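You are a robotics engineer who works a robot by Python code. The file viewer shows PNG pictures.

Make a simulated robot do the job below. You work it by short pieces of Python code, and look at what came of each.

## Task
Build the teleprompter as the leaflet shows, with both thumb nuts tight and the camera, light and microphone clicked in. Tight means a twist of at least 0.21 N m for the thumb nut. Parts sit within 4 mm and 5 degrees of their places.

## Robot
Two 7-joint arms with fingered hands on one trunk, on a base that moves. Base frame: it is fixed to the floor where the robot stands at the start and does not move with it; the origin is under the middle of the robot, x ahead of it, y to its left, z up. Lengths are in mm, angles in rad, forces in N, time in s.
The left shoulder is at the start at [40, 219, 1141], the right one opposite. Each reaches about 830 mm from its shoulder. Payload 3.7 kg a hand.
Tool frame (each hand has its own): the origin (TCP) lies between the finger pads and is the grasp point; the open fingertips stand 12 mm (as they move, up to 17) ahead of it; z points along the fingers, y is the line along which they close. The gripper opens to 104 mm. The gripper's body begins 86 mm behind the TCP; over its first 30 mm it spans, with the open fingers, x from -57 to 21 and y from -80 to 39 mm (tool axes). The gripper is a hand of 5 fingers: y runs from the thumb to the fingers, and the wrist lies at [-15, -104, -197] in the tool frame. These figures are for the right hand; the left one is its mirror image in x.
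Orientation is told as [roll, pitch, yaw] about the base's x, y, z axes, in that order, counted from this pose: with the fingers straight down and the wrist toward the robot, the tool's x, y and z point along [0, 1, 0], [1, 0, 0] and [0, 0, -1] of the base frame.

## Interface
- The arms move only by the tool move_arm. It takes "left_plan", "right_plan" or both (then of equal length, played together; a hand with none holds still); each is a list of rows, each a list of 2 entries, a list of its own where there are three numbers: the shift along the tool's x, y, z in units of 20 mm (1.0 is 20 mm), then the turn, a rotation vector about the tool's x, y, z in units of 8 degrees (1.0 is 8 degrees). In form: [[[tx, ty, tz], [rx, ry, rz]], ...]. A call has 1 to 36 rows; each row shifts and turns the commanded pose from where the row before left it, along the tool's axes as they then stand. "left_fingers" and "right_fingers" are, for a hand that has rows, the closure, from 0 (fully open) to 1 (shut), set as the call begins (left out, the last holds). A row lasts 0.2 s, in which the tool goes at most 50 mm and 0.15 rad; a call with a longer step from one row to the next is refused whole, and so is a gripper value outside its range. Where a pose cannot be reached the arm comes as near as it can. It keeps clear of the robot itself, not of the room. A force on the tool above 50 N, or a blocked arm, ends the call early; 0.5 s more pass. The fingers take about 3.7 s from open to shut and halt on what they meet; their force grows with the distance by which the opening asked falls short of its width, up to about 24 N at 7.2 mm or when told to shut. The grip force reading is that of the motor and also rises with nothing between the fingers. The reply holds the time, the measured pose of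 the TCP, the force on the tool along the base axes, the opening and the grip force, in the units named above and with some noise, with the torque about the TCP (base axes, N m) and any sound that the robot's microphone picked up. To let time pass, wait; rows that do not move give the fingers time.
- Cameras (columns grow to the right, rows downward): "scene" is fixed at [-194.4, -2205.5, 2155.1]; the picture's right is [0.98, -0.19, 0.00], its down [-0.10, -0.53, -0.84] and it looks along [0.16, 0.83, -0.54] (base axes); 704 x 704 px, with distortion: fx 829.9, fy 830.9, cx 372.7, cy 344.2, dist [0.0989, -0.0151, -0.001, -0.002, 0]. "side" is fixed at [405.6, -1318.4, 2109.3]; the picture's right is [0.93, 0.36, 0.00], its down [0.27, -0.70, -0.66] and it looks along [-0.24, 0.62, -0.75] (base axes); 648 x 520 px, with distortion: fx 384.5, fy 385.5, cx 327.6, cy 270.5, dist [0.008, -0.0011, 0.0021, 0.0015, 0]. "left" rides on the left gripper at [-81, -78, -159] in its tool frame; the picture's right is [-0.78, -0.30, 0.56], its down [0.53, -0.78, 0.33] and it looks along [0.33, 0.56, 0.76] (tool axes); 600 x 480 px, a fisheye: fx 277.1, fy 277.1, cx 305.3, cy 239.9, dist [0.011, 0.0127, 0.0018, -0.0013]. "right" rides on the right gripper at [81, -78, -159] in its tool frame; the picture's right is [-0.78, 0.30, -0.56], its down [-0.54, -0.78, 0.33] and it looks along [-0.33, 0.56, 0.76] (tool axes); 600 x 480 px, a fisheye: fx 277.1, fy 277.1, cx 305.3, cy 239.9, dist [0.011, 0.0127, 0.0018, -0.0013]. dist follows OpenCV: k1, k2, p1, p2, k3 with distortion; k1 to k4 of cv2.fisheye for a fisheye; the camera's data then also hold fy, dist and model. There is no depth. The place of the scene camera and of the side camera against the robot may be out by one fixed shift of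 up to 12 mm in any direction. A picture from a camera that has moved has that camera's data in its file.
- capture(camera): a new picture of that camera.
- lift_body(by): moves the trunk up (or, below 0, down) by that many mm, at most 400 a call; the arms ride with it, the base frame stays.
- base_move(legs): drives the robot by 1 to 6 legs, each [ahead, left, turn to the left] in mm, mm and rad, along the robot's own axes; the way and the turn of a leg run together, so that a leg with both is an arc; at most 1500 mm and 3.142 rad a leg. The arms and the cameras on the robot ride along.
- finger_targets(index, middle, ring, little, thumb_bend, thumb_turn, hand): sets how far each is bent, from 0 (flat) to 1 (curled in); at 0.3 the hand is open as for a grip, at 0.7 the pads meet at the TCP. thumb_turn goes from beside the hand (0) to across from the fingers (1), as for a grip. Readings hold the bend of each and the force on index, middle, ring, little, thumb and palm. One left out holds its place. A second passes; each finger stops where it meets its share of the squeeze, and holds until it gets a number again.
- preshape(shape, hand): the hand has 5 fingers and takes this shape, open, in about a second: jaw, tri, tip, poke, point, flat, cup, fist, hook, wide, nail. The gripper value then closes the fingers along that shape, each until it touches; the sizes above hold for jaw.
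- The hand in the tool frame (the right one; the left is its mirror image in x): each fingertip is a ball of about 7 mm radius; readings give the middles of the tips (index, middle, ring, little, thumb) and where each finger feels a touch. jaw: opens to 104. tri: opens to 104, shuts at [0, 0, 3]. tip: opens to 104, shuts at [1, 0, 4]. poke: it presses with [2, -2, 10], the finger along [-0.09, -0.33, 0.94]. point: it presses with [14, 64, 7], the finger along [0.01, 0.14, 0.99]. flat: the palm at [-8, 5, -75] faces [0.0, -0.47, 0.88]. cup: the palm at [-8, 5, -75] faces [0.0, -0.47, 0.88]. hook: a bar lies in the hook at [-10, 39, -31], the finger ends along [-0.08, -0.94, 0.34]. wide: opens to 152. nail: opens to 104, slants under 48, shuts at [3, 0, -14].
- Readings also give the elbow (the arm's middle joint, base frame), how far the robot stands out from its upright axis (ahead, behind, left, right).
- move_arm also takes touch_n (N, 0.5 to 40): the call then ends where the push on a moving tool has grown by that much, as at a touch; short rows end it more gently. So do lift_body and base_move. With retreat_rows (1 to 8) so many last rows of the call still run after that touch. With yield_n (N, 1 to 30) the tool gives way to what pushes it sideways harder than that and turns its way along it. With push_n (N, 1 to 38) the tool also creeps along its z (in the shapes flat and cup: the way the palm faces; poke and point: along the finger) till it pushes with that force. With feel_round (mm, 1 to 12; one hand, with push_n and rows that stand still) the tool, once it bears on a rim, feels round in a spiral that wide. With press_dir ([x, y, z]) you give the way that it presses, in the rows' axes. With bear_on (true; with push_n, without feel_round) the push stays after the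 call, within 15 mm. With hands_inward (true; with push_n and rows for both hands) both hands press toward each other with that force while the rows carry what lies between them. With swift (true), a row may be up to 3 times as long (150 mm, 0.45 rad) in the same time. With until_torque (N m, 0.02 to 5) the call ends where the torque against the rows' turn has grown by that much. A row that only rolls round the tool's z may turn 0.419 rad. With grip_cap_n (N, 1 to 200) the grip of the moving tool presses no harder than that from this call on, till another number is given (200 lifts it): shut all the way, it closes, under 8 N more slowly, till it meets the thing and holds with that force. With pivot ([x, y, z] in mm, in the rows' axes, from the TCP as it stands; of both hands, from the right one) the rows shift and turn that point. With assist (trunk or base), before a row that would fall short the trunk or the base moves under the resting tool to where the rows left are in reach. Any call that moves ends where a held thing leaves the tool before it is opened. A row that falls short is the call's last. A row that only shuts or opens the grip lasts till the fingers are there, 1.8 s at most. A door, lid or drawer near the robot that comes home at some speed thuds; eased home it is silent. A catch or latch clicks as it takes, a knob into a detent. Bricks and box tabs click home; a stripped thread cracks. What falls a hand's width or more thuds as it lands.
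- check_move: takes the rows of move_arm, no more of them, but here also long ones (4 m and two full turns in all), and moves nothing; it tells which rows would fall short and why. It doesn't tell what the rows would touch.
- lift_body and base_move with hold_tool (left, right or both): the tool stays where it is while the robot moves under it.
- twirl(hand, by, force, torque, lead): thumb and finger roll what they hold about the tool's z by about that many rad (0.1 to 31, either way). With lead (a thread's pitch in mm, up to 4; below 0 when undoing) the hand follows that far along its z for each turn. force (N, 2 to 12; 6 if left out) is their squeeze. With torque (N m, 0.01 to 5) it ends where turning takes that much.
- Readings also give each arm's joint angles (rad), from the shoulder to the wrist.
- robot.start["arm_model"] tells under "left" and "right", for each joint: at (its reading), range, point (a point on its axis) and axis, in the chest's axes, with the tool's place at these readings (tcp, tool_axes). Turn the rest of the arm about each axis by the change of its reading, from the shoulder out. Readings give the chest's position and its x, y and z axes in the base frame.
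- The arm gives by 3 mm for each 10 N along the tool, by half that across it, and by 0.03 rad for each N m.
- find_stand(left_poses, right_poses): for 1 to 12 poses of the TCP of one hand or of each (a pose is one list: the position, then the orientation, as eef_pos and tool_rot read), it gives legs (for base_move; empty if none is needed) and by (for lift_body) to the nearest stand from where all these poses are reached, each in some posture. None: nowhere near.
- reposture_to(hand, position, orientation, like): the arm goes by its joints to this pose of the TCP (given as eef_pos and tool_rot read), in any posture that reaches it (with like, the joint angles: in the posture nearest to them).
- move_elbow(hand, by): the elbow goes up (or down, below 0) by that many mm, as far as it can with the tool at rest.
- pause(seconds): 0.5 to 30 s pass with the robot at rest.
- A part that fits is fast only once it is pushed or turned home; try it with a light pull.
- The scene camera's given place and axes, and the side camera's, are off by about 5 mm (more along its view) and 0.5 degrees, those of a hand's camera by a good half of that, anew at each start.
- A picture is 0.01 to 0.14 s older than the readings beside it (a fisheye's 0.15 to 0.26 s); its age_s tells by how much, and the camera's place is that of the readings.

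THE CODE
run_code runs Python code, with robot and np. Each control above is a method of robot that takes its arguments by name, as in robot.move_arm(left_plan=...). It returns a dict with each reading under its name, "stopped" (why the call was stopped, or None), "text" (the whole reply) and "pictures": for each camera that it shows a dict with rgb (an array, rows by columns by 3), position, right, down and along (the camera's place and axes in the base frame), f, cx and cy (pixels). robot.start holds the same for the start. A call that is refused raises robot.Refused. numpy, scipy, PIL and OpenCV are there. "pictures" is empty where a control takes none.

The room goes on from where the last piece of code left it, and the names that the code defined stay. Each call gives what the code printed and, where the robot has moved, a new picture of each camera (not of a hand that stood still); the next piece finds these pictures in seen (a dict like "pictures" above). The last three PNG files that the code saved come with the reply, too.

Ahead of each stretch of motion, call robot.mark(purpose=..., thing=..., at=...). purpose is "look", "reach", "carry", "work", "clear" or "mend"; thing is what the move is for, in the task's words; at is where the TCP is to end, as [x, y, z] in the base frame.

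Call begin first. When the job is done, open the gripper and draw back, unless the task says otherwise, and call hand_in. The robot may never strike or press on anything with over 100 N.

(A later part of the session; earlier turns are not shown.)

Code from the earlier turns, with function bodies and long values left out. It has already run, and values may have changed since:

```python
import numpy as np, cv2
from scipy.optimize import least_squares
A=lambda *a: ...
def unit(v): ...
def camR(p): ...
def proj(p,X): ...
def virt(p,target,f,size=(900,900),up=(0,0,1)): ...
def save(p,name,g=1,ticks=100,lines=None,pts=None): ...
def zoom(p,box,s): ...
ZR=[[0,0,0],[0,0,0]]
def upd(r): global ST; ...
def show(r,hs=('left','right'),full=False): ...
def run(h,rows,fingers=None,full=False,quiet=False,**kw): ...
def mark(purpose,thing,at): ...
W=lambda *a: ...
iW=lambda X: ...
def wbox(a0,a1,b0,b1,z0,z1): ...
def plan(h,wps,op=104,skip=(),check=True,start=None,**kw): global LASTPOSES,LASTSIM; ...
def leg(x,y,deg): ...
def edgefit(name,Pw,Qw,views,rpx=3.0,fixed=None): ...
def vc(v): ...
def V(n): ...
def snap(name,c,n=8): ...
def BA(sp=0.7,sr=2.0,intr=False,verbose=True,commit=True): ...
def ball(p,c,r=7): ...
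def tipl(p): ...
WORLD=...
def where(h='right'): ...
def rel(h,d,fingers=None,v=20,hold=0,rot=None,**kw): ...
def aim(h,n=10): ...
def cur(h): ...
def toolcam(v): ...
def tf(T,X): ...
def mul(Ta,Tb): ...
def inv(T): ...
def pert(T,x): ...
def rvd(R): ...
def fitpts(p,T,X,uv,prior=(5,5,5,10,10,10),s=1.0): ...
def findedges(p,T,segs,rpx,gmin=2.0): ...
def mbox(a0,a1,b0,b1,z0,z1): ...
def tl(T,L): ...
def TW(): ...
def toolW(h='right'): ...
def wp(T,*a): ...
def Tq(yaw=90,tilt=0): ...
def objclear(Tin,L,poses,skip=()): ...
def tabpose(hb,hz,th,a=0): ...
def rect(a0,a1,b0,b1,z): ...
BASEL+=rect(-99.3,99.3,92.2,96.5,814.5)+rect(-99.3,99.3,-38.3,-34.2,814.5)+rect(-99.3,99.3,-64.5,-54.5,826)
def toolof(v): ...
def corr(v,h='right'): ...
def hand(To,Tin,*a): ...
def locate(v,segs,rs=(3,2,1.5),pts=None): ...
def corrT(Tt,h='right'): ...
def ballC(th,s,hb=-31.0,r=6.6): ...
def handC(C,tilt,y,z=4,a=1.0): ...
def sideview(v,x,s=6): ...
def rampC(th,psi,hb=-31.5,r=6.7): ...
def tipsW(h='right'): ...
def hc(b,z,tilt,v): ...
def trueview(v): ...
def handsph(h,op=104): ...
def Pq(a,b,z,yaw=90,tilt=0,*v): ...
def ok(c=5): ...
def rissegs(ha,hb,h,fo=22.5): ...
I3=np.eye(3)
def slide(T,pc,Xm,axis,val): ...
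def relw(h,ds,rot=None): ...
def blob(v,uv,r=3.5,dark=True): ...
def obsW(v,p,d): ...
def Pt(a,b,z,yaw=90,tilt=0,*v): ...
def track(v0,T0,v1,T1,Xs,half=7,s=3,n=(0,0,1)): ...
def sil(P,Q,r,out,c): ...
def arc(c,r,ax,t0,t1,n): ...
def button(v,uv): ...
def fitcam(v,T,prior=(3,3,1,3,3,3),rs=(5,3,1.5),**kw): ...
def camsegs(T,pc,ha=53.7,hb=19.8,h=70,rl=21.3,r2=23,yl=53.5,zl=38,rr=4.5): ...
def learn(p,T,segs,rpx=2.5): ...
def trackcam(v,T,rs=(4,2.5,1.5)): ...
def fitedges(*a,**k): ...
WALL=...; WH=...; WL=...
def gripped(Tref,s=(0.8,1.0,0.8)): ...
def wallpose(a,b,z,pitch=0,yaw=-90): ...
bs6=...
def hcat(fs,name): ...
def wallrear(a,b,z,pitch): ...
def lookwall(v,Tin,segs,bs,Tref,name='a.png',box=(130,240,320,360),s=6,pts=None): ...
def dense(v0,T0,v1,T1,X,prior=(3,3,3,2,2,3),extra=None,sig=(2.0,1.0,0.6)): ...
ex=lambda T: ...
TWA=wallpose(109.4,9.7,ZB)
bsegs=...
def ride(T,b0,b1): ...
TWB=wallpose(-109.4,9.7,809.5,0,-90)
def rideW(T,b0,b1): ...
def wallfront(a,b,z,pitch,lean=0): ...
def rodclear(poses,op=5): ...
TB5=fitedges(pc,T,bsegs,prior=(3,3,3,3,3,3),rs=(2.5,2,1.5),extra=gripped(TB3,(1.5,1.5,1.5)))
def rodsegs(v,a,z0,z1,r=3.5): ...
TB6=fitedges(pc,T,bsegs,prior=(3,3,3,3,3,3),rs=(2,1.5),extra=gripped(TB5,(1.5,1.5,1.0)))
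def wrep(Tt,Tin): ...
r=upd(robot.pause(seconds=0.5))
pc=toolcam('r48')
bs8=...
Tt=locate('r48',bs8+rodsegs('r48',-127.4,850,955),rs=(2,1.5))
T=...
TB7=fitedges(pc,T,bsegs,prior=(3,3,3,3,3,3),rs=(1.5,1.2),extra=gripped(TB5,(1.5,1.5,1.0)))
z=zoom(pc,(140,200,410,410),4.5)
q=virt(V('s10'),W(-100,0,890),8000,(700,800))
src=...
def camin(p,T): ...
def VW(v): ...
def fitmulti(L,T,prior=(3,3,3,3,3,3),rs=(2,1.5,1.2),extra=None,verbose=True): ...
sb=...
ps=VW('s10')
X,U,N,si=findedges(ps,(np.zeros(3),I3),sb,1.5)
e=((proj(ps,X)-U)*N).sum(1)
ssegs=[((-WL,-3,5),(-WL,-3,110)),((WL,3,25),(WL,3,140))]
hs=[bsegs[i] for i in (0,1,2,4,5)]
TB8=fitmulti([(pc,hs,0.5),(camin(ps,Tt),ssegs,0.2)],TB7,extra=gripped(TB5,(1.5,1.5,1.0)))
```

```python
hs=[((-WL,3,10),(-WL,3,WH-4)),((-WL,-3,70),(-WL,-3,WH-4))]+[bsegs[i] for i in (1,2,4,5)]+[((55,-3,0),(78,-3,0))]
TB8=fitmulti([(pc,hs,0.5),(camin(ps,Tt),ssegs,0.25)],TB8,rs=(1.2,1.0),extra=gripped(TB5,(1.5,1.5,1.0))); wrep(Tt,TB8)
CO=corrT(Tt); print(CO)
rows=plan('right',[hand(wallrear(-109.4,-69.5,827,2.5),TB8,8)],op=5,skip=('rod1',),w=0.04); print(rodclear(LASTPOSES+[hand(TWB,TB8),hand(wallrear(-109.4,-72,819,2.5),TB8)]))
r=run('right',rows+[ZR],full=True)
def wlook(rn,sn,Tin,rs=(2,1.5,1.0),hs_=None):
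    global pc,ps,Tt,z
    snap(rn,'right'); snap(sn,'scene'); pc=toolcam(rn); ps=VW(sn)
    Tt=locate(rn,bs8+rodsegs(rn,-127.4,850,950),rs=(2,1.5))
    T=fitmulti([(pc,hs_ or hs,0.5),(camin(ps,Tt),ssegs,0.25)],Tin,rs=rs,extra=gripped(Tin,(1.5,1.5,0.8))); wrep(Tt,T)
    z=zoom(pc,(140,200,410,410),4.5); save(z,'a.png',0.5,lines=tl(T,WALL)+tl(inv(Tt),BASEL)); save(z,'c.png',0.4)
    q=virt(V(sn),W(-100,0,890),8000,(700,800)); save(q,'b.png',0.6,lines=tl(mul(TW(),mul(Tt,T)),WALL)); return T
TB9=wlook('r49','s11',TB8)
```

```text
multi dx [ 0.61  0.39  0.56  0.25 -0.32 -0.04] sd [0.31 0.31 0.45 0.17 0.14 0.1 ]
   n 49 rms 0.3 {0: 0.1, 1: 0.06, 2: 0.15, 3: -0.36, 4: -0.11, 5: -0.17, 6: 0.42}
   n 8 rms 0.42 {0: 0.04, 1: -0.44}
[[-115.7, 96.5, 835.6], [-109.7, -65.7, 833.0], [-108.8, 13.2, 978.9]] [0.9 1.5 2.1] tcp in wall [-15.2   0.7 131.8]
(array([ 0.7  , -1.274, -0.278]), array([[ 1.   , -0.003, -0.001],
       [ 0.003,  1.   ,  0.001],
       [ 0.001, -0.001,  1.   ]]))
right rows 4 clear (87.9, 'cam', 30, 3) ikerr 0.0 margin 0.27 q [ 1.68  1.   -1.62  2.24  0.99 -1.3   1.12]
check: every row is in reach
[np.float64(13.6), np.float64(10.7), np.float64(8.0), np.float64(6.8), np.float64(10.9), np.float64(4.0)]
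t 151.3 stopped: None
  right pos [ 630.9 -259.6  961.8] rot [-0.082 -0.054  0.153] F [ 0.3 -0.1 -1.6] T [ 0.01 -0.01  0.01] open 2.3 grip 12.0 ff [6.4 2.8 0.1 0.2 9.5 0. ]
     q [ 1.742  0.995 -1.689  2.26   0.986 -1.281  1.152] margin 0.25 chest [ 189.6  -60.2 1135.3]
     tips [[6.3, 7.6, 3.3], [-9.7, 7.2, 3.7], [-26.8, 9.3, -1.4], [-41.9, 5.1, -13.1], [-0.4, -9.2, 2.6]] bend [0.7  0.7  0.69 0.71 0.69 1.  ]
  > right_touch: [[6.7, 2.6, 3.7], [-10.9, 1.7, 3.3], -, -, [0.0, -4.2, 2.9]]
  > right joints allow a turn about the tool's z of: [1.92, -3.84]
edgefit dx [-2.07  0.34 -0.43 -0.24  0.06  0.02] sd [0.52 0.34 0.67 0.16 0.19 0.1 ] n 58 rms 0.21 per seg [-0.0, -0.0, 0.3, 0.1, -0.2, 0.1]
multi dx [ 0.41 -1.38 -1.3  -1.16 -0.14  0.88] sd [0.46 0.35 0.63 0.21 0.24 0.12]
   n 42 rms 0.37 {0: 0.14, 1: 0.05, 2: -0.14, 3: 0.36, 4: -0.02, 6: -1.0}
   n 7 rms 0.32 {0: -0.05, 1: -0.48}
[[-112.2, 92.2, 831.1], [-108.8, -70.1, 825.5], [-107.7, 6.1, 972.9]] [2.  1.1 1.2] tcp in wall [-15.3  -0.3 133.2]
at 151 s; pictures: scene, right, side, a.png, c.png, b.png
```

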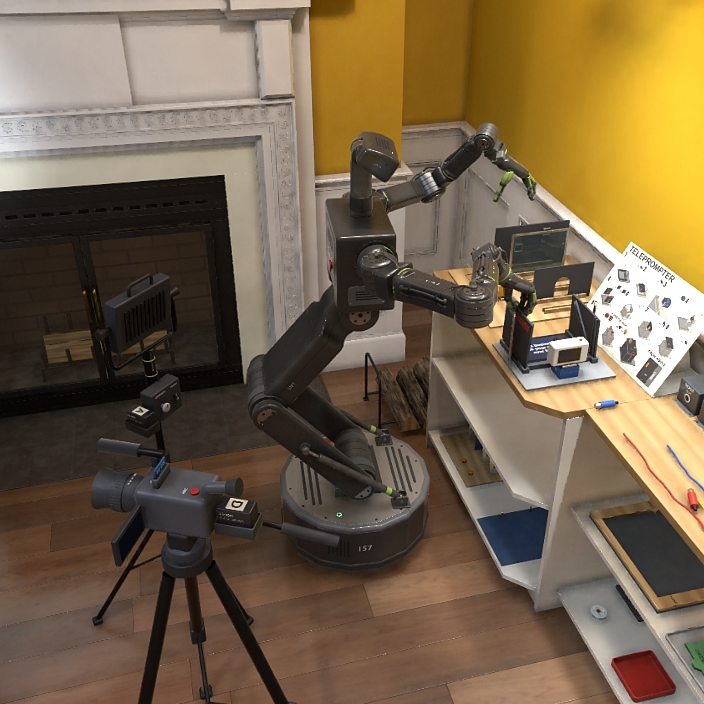

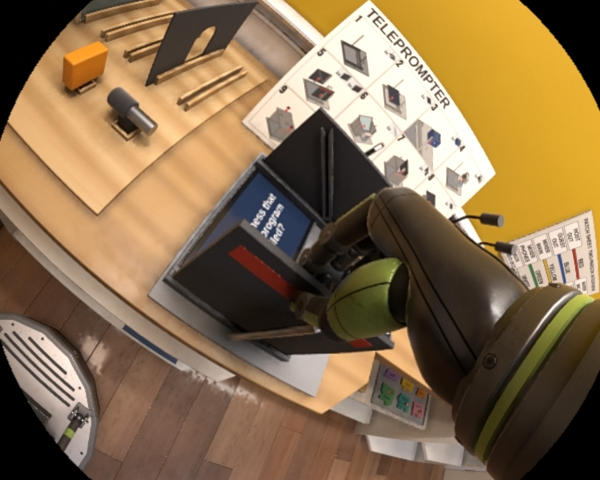

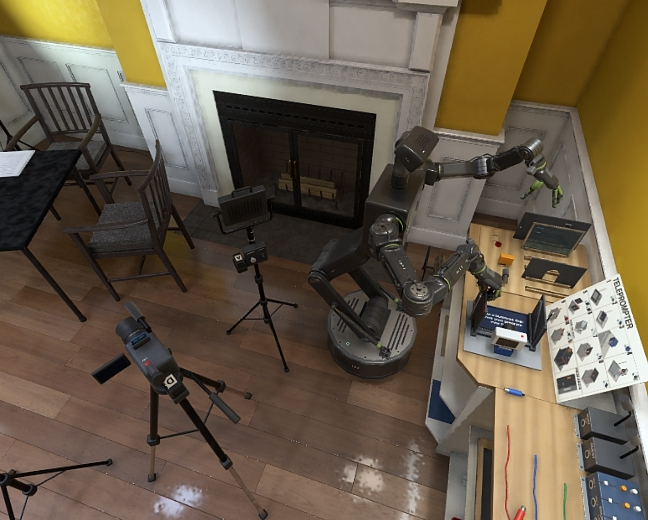

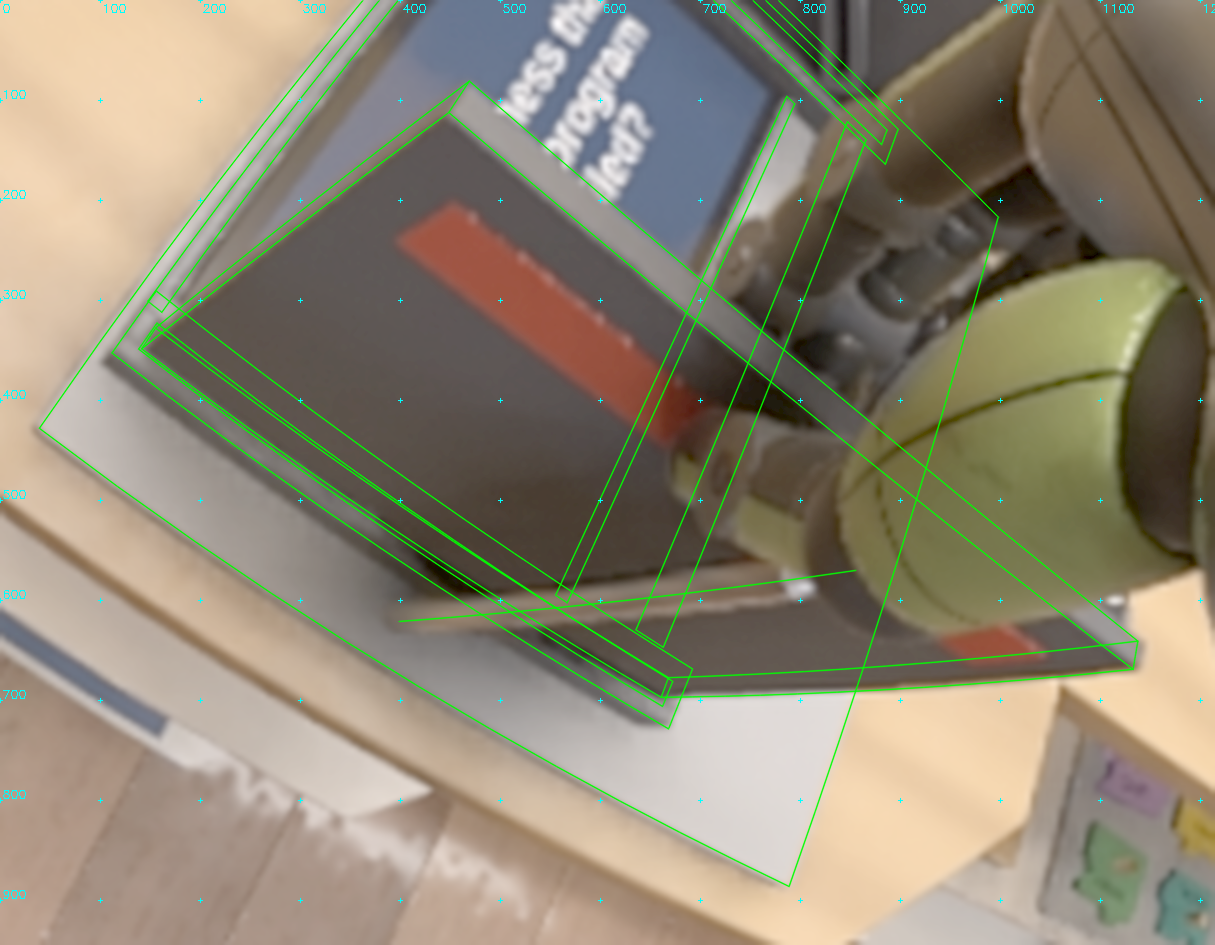

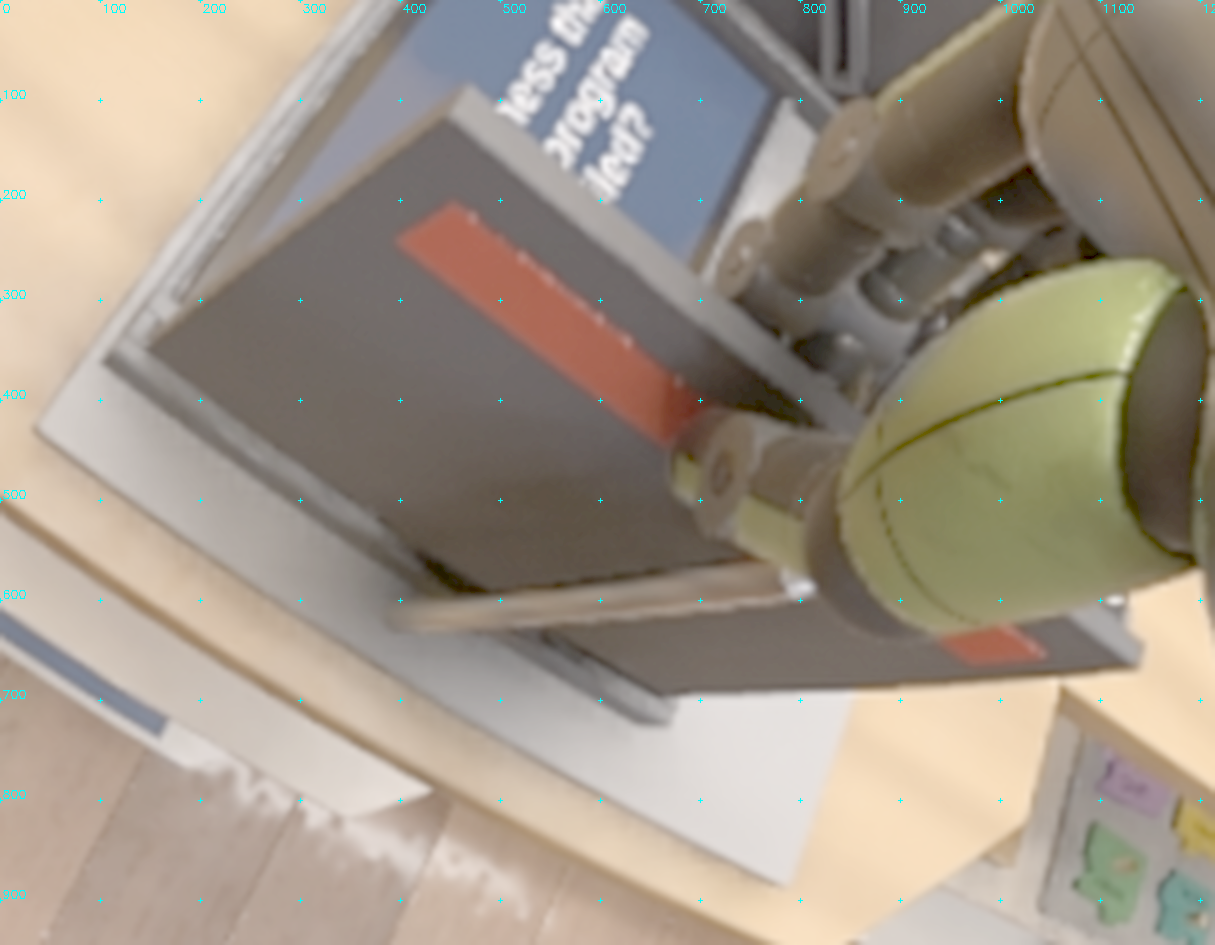

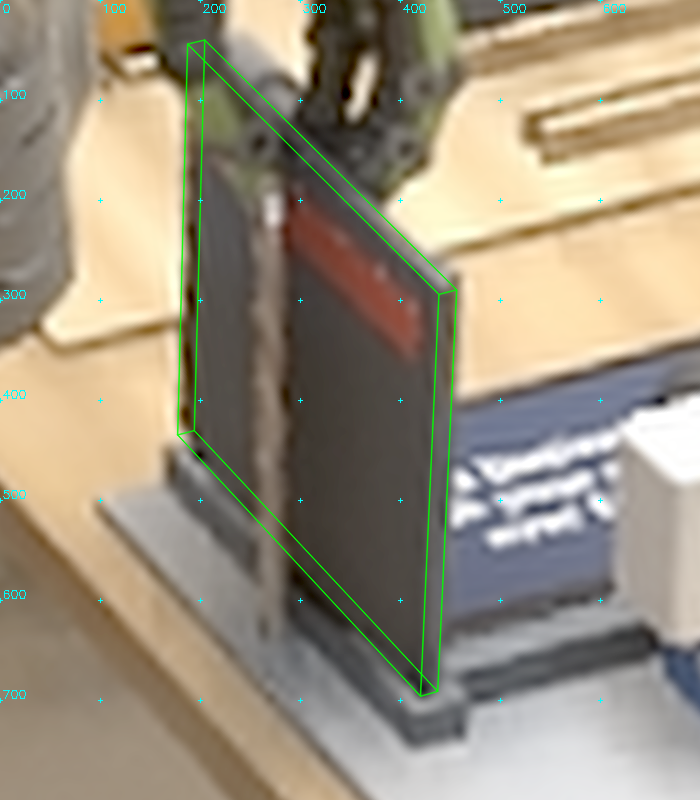

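```python
def avgT(Ta,Tb,t=0.5):
    D=mul(inv(Ta),Tb); return pert(Ta,np.r_[D[0],rvd(D[1])]*t)
TBa=avgT(TB8,TB9,0.65); CO=corrT(Tt)
mark('carry','side wall',hand(TWB,TBa)[0])
rows=plan('right',[hand(wallrear(-109.4,-70.5,822,1.8),TBa,3),hand(wallrear(-109.4,-71.9,820.5,1.4),TBa,3),hand(wallrear(-109.4,-71.7,816,0.3),TBa,3),hand(wallrear(-109.4,-71.5,807,0),TBa,3.5)],op=5,skip=('rod1',),w=0.03); print(rodclear(LASTPOSES))
r=run('right',rows,touch_n=3.5,full=True); print(where())
hs2=[((-WL,3,22),(-WL,3,WH-4)),((-WL,-3,70),(-WL,-3,WH-4)),bsegs[1],bsegs[2],((WL,-3,20),(WL,-3,WH-4)),bsegs[5]]
ssegs=[((-WL,-3,22),(-WL,-3,110)),((WL,3,30),(WL,3,140))]
TB10=wlook('r50','s12',TBa,hs_=hs2)
```

```text
right rows 10 clear (80.1, 'cam', 30, 9) ikerr 0.0 margin 0.25 q [ 1.57  0.97 -1.59  2.26  0.87 -1.36  1.16]
check: every row is in reach
[np.float64(6.7), np.float64(6.7), np.float64(6.8), np.float64(7.4), np.float64(8.4), np.float64(9.3), np.float64(9.9), np.float64(10.2), np.float64(10.4), np.float64(10.5)]
t 153.5 stopped: None
  right pos [ 630.6 -256.2  942.6] rot [-0.113 -0.063  0.136] F [0.4 0.1 2. ] T [ 0.01 -0.05  0.  ] open 1.6 grip 11.7 ff [6.6 3.  0.  0.  9.5 0.1]
     q [ 1.693  0.963 -1.716  2.274  0.89  -1.311  1.218] margin 0.24 chest [ 189.5  -60.1 1135.3]
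     tips [[6.3, 7.6, 3.3], [-9.7, 7.2, 3.7], [-26.8, 9.3, -1.4], [-41.9, 5.1, -13.1], [-0.4, -9.2, 2.6]] bend [0.7  0.7  0.69 0.71 0.69 1.  ]
  > right_touch: [[6.8, 3.1, 4.1], [-9.4, 1.7, 2.7], -, -, [0.0, -3.5, 3.1]]
  > right joints allow a turn about the tool's z of: [2.094, -4.014]
(array([-108.6,   23.2,  940.6]), array([-6.45, -3.52,  4.28]))
edgefit dx [-1.31  0.85  0.54 -0.08  0.01 -0.15] sd [0.43 0.27 0.64 0.15 0.18 0.09] n 59 rms 0.2 per seg [-0.0, -0.0, 0.2, 0.1, -0.3, 0.2]
multi dx [ 0.9   0.86  0.14  0.34 -0.55  0.28] sd [0.37 0.46 0.47 0.25 0.17 0.11]
   n 42 rms 0.25 {0: -0.03, 1: 0.1, 2: -0.01, 3: 0.0, 4: -0.09, 5: 0.1}
   n 7 rms 0.4 {0: 0.03, 1: -0.32}
[[-108.6, 90.4, 808.0], [-108.7, -72.0, 808.5], [-109.8, 9.6, 953.0]] [-0.2 -0.4 -0.1] tcp in wall [-14.9   0.  132.7]
at 154 s; pictures: scene, right, side, a.png, c.png, b.png
```

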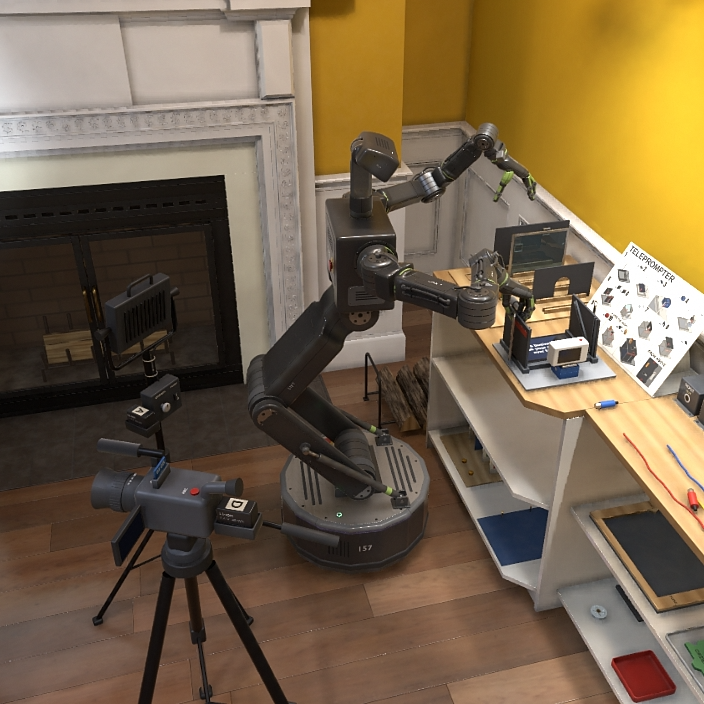

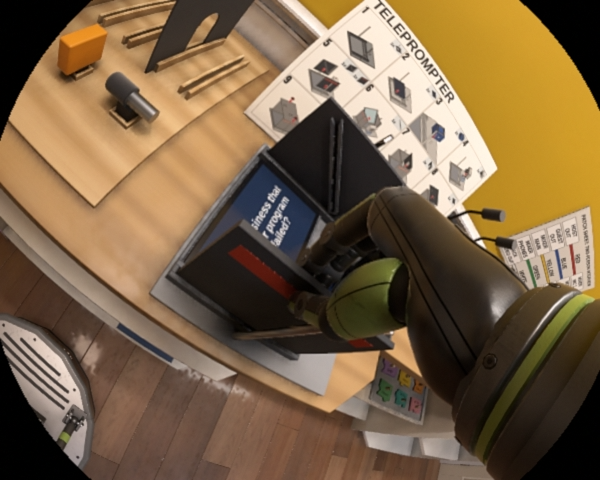

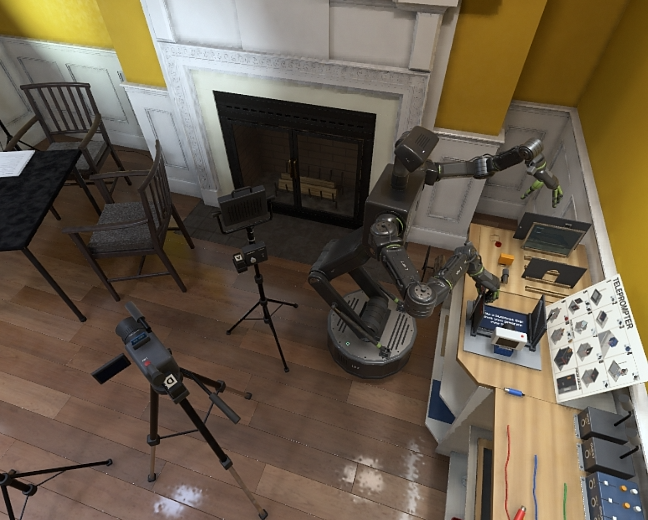

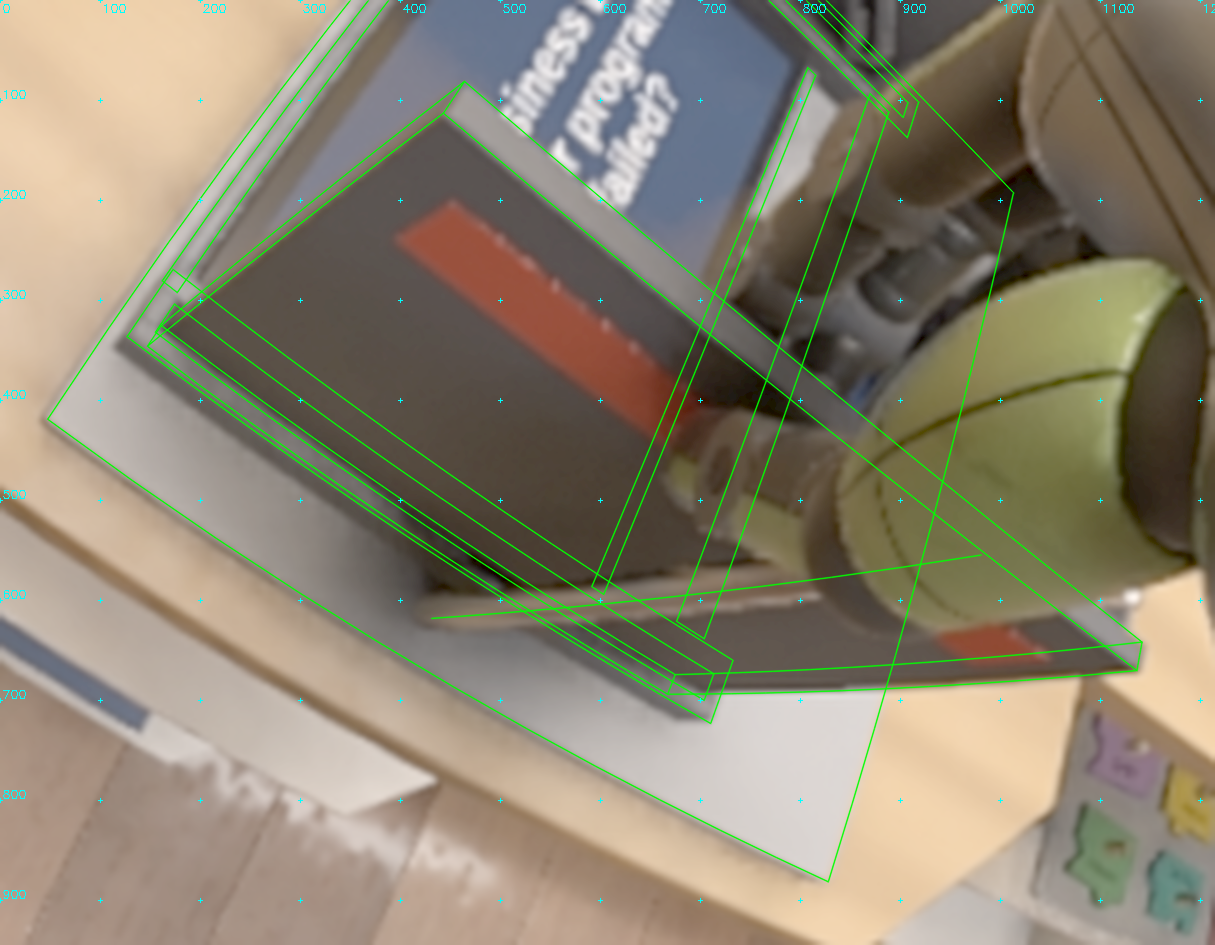

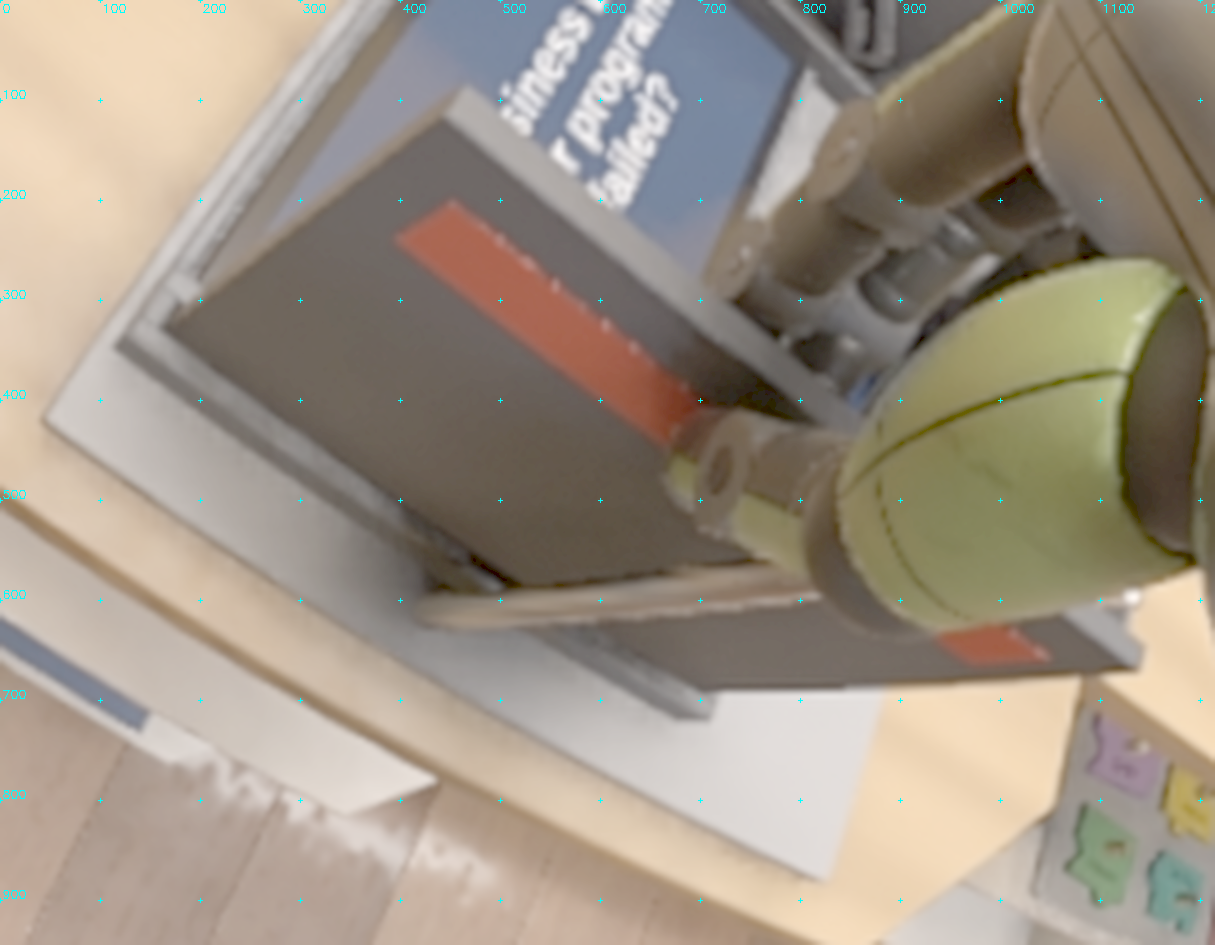

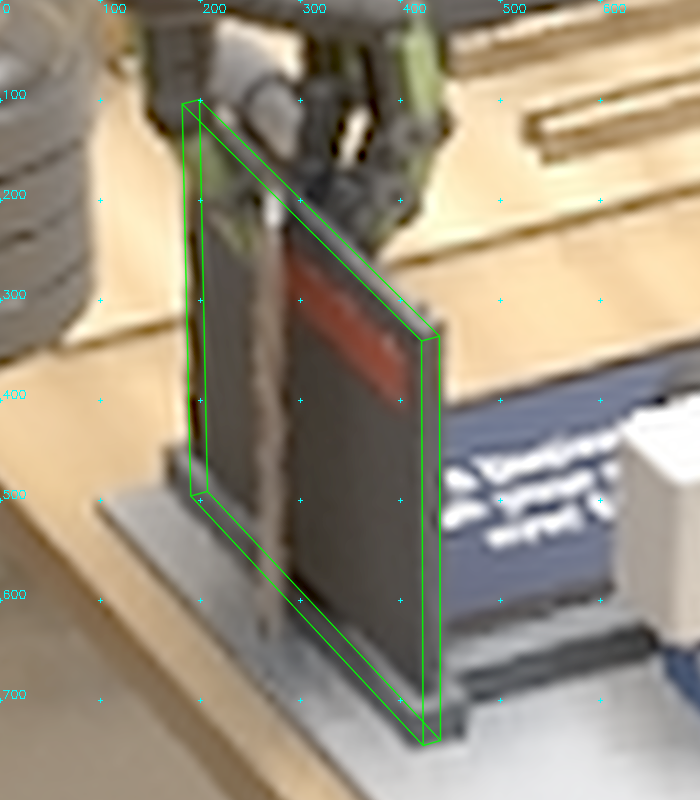

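```python
mark('clear','side wall',W(-108,24,990))
r=run('right',relw('right',[(0,0,0.5),(0,0,0.5)]),grip_cap_n=3,quiet=True)
r=run('right',[ZR]*3,0.7,full=True)
snap('r51','right'); snap('s13','scene'); snap('l5','left'); snap('d8','side'); pc=toolcam('r51'); ps=VW('s13')
Tt=locate('r51',bs8+rodsegs('r51',-127.4,850,950),rs=(2,1.5))
T=fitmulti([(pc,hs2,0.5),(camin(ps,Tt),ssegs,0.25)],TB10,rs=(4,2,1.5)); wrep(Tt,T)
z=zoom(pc,(140,80,420,410),3.5); save(z,'a.png',0.5,lines=tl(T,WALL)+tl(mul(inv(Tt),TWA),WALL))
q=virt(V('s13'),W(0,0,890),7000,(1000,700)); save(q,'b.png',0.6,lines=tl(mul(TW(),TWB),WALL)+tl(mul(TW(),TWA),WALL))
q=virt(V('l5'),W(60,20,890),1500,(900,800)); save(q,'c.png',0.6,lines=tl(mul(TW(),TWB),WALL)+tl(mul(TW(),TWA),WALL))
```

```text
Traceback (most recent call last):
  File "code92", line 2, in <module>
    r=run('right',relw('right',[(0,0,0.5),(0,0,0.5)]),grip_cap_n=3,quiet=True)
Refused: 630.7412133477701 is not a number from -75 to 75
at 154 s; pictures: none, as the robot has not moved
```

```python
r=run('right',[ZR]*2,grip_cap_n=3,quiet=True)
r=run('right',[ZR]*3,0.7,full=True)
snap('r51','right'); snap('s13','scene'); snap('l5','left'); snap('d8','side'); pc=toolcam('r51'); ps=VW('s13')
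Tt=locate('r51',bs8+rodsegs('r51',-127.4,850,950),rs=(2,1.5))
T=fitmulti([(pc,hs2,0.5),(camin(ps,Tt),ssegs,0.25)],TB10,rs=(4,2,1.5)); wrep(Tt,T)
z=zoom(pc,(140,80,420,410),3.5); save(z,'a.png',0.5,lines=tl(T,WALL)+tl(mul(inv(Tt),TWA),WALL))
q=virt(V('s13'),W(0,0,890),7000,(1000,700)); save(q,'b.png',0.6,lines=tl(mul(TW(),TWB),WALL)+tl(mul(TW(),TWA),WALL))
q=virt(V('l5'),W(60,20,890),1500,(900,800)); save(q,'c.png',0.6,lines=tl(mul(TW(),TWB),WALL)+tl(mul(TW(),TWA),WALL))
```

```text
t 155.9 stopped: None
  right pos [ 628.6 -257.7  940.9] rot [-0.112 -0.061  0.136] F [-0.3 -0.1  0.3] T [ 0.04 -0.04 -0.01] open 29.7 grip 0.0 ff [0.1 0.1 0.  0.  0.  0.1]
     q [ 1.691  0.963 -1.717  2.274  0.888 -1.311  1.218] margin 0.24 chest [ 189.6  -60.1 1135.3]
     tips [[6.5, 23.3, 3.5], [-9.9, 23.1, 4.0], [-26.4, 23.1, -0.2], [-42.2, 25.0, -12.4], [0.3, -24.5, 3.1]] bend [0.58 0.58 0.58 0.58 0.58 1.  ]
  > left_mean force: [0.19, 0.12, -0.08]
  > right_mean force: [-0.12, -0.14, 0.49]
  > right joints allow a turn about the tool's z of: [2.094, -4.014]
edgefit dx [-1.73  0.54 -0.46 -0.22  0.01 -0.14] sd [0.46 0.3  0.68 0.17 0.19 0.09] n 56 rms 0.34 per seg [-0.1, -0.1, 0.5, 0.1, -0.4, 0.3]
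multi dx [ 1.05  0.64  2.02 -0.36 -0.39 -0.14] sd [0.45 0.58 0.69 0.31 0.21 0.16]
   n 45 rms 0.64 {0: -0.71, 1: 0.54, 2: 0.04, 3: 0.1, 4: 0.0, 5: -0.54}
   n 6 rms 0.32 {0: 0.33, 1: -0.31}
[[-108.1, 89.6, 808.7], [-108.5, -72.8, 810.1], [-107.8, 9.6, 954.1]] [-0.5  0.2 -0.1] tcp in wall [-15.1  -1.5 130.8]
at 156 s; pictures: scene, right, side, a.png, b.png, c.png
```

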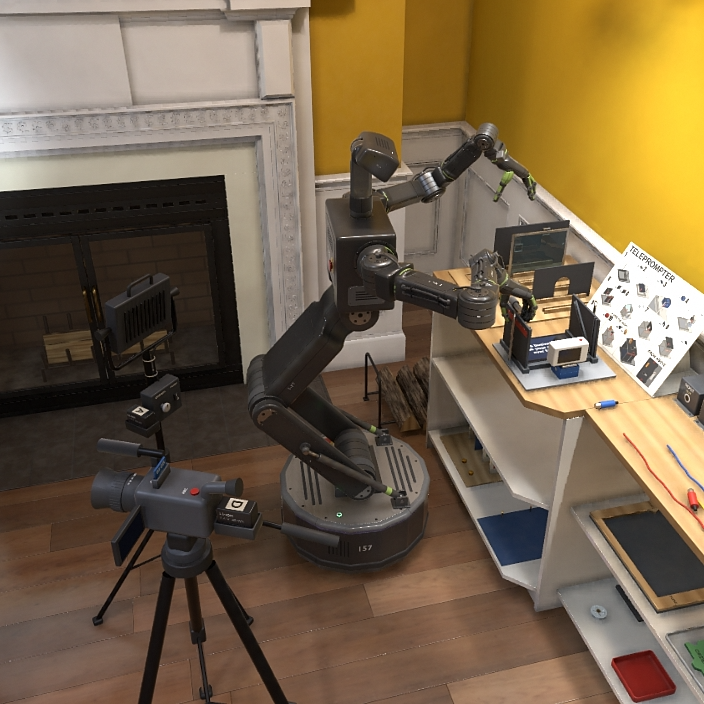

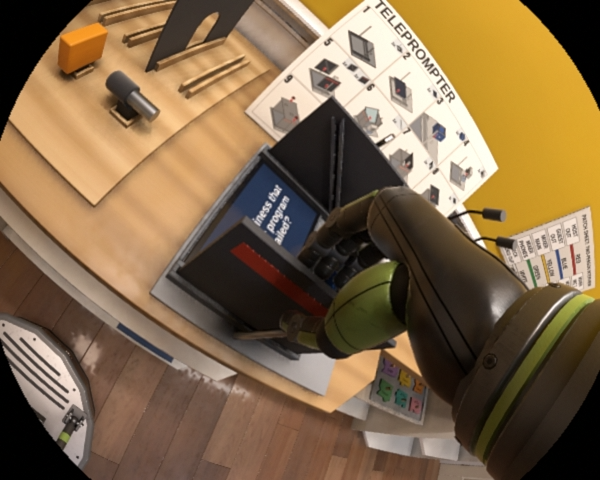

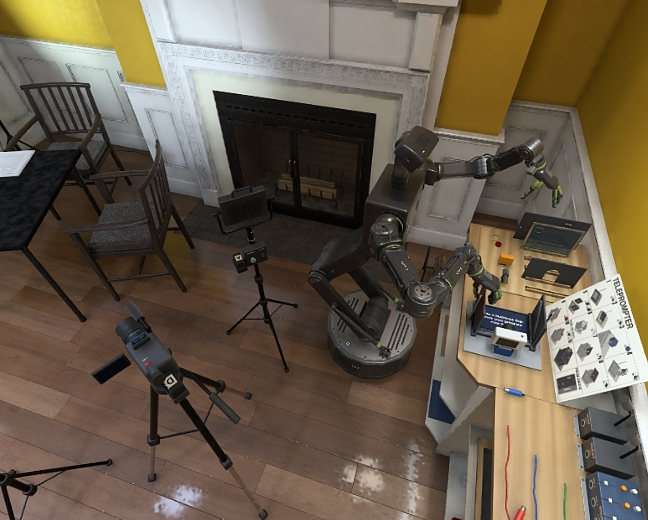

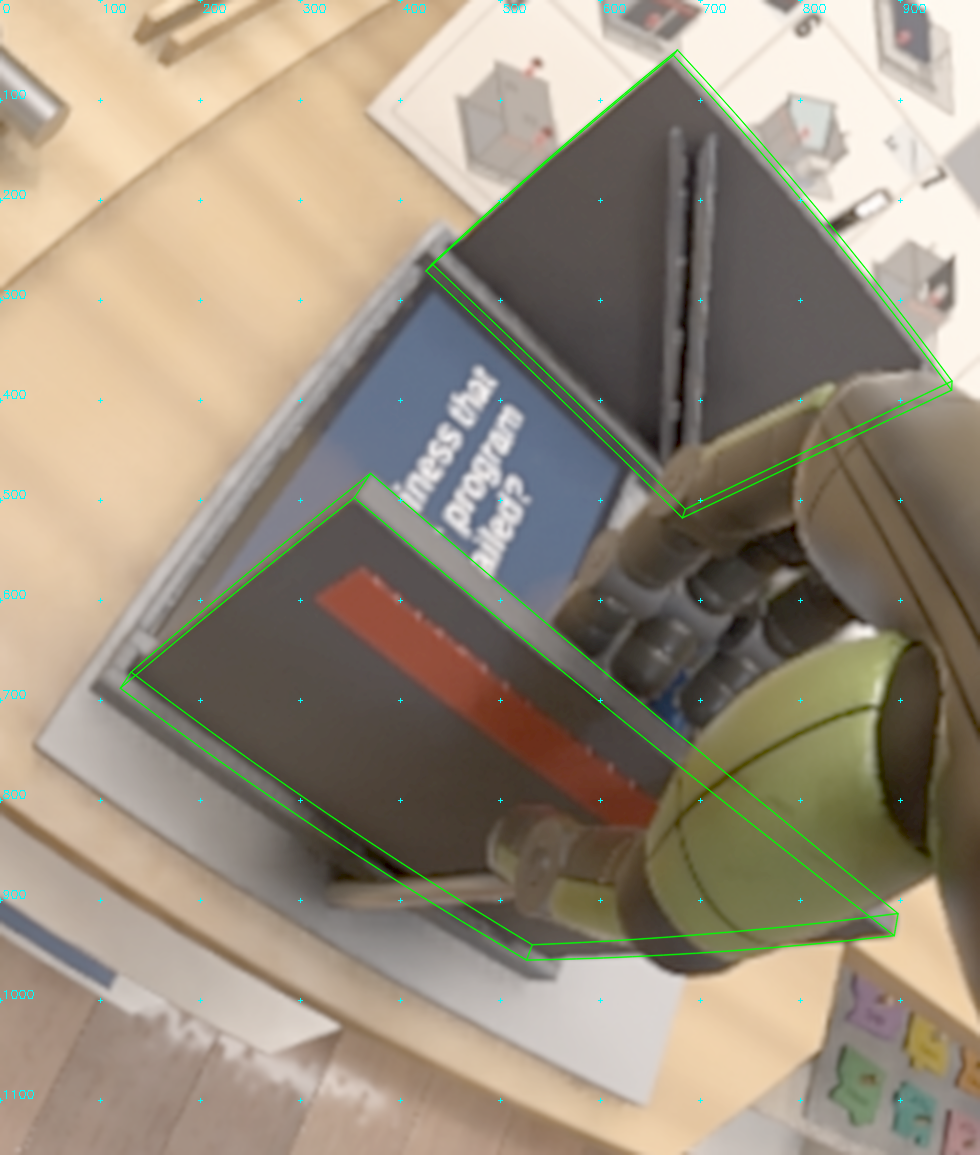

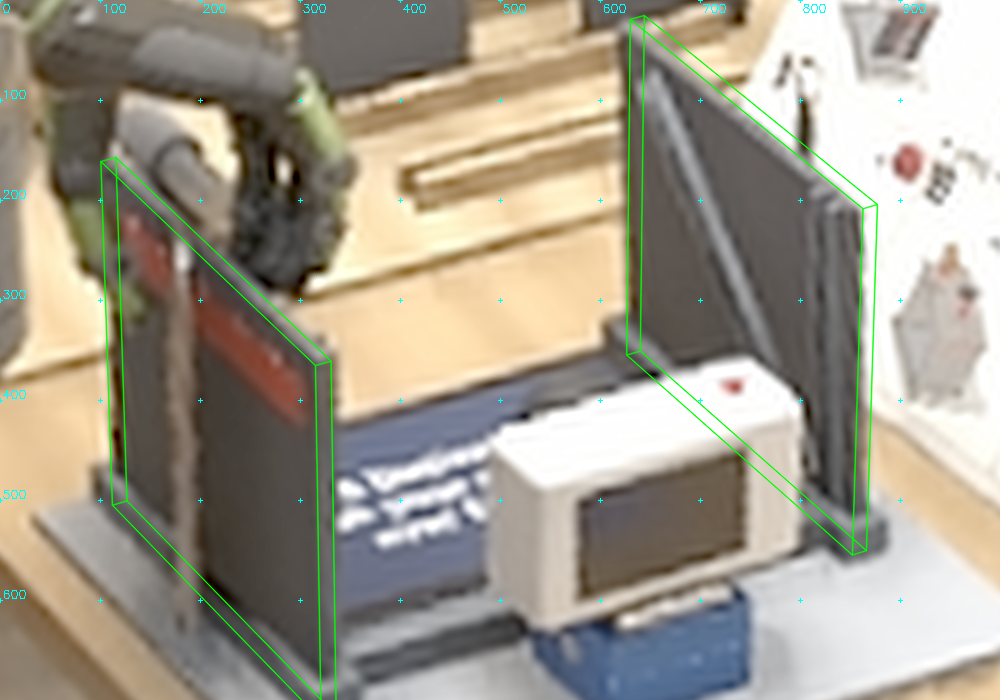

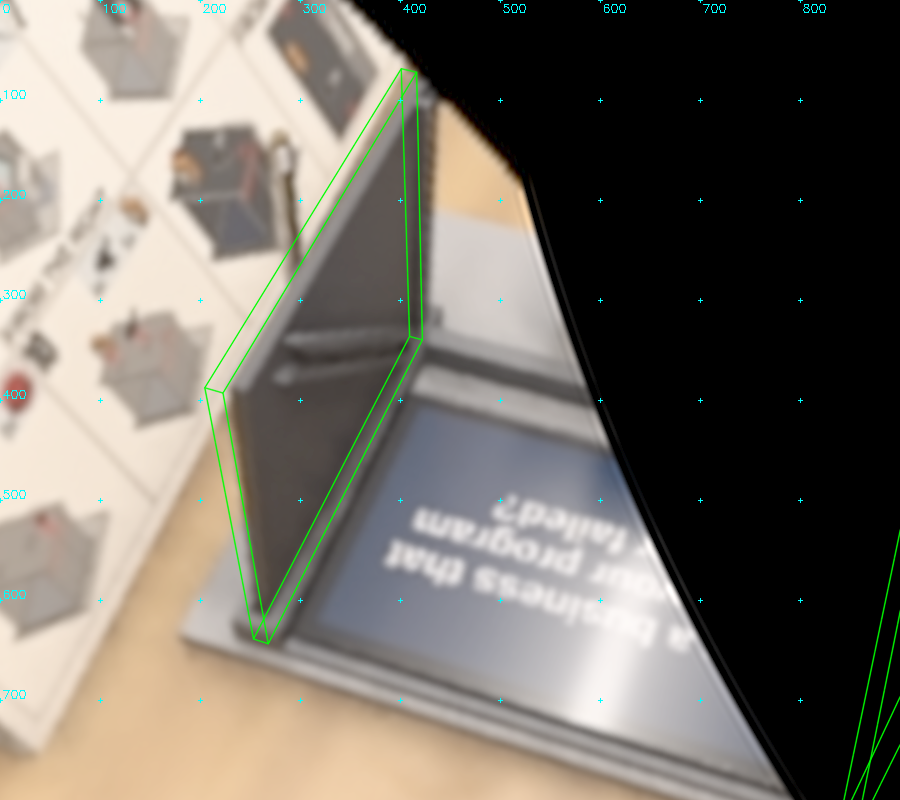

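```python
WORLD['wallN']=wbox(-111.5,-100,-72,91,809.5,954.2); CO=corrT(Tt)
mark('mend','side wall',W(110,80,951))
rows=plan('right',[Pt(-110,27,975,3,0,18),Pt(-85,45,990,0),Pt(80,80,990,0),Pt(104.5,80,976,0,0,25),Pt(104.5,80,951,0,0,12)],op=31,skip=('wallN','wallF')); print(rodclear(LASTPOSES,31))
if ok(3):
    r=run('right',rows+[ZR]); print(where())
    snap('r52','right'); pc=toolcam('r52'); z=zoom(pc,(100,100,500,480),3); Tt=locate('r52',bs6); save(z,'a.png',0.5,lines=tl(inv(Tt),BASEL)+tl(mul(inv(Tt),TWA),WALL)); save(z,'b.png',0.5)
```

```text
right rows 13 clear (10.9, 'rod1', 41, 0) ikerr 0.0 margin 0.26 q [ 1.56  0.4  -1.51  1.21  1.1  -1.14  0.79]
check: every row is in reach
[np.float64(11.1), np.float64(12.4), np.float64(18.9), np.float64(37.9), np.float64(65.6), np.float64(94.4), np.float64(76.5), np.float64(55.2), np.float64(37.8), np.float64(29.3), np.float64(26.7), np.float64(26.6), np.float64(26.6)]
t 159.4 stopped: None
  right pos [ 841.9 -191.1  953.2] rot [-0.005 -0.003  0.062] F [ 0.2  0.  -0.6] T [0.   0.02 0.  ] open 29.7 grip 0.0 ff [0.1 0.  0.  0.  0.  0.1]
     q [ 1.635  0.412 -1.632  1.23   1.169 -1.086  0.831] margin 0.81 chest [ 189.8  -59.7 1134.5]
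  > right joints allow a turn about the tool's z of: [1.222, -1.222]
(array([105.2,  77.8, 952.4]), array([-0.32, -0.16,  0.07]))
edgefit dx [ 0.42 -1.65 -0.88  0.13 -0.1   0.02] sd [0.41 0.66 1.08 0.25 0.2  0.1 ] n 44 rms 0.1 per seg [-0.1, 0.0, 0.0]
at 159 s; pictures: scene, right, side, a.png, b.png
```

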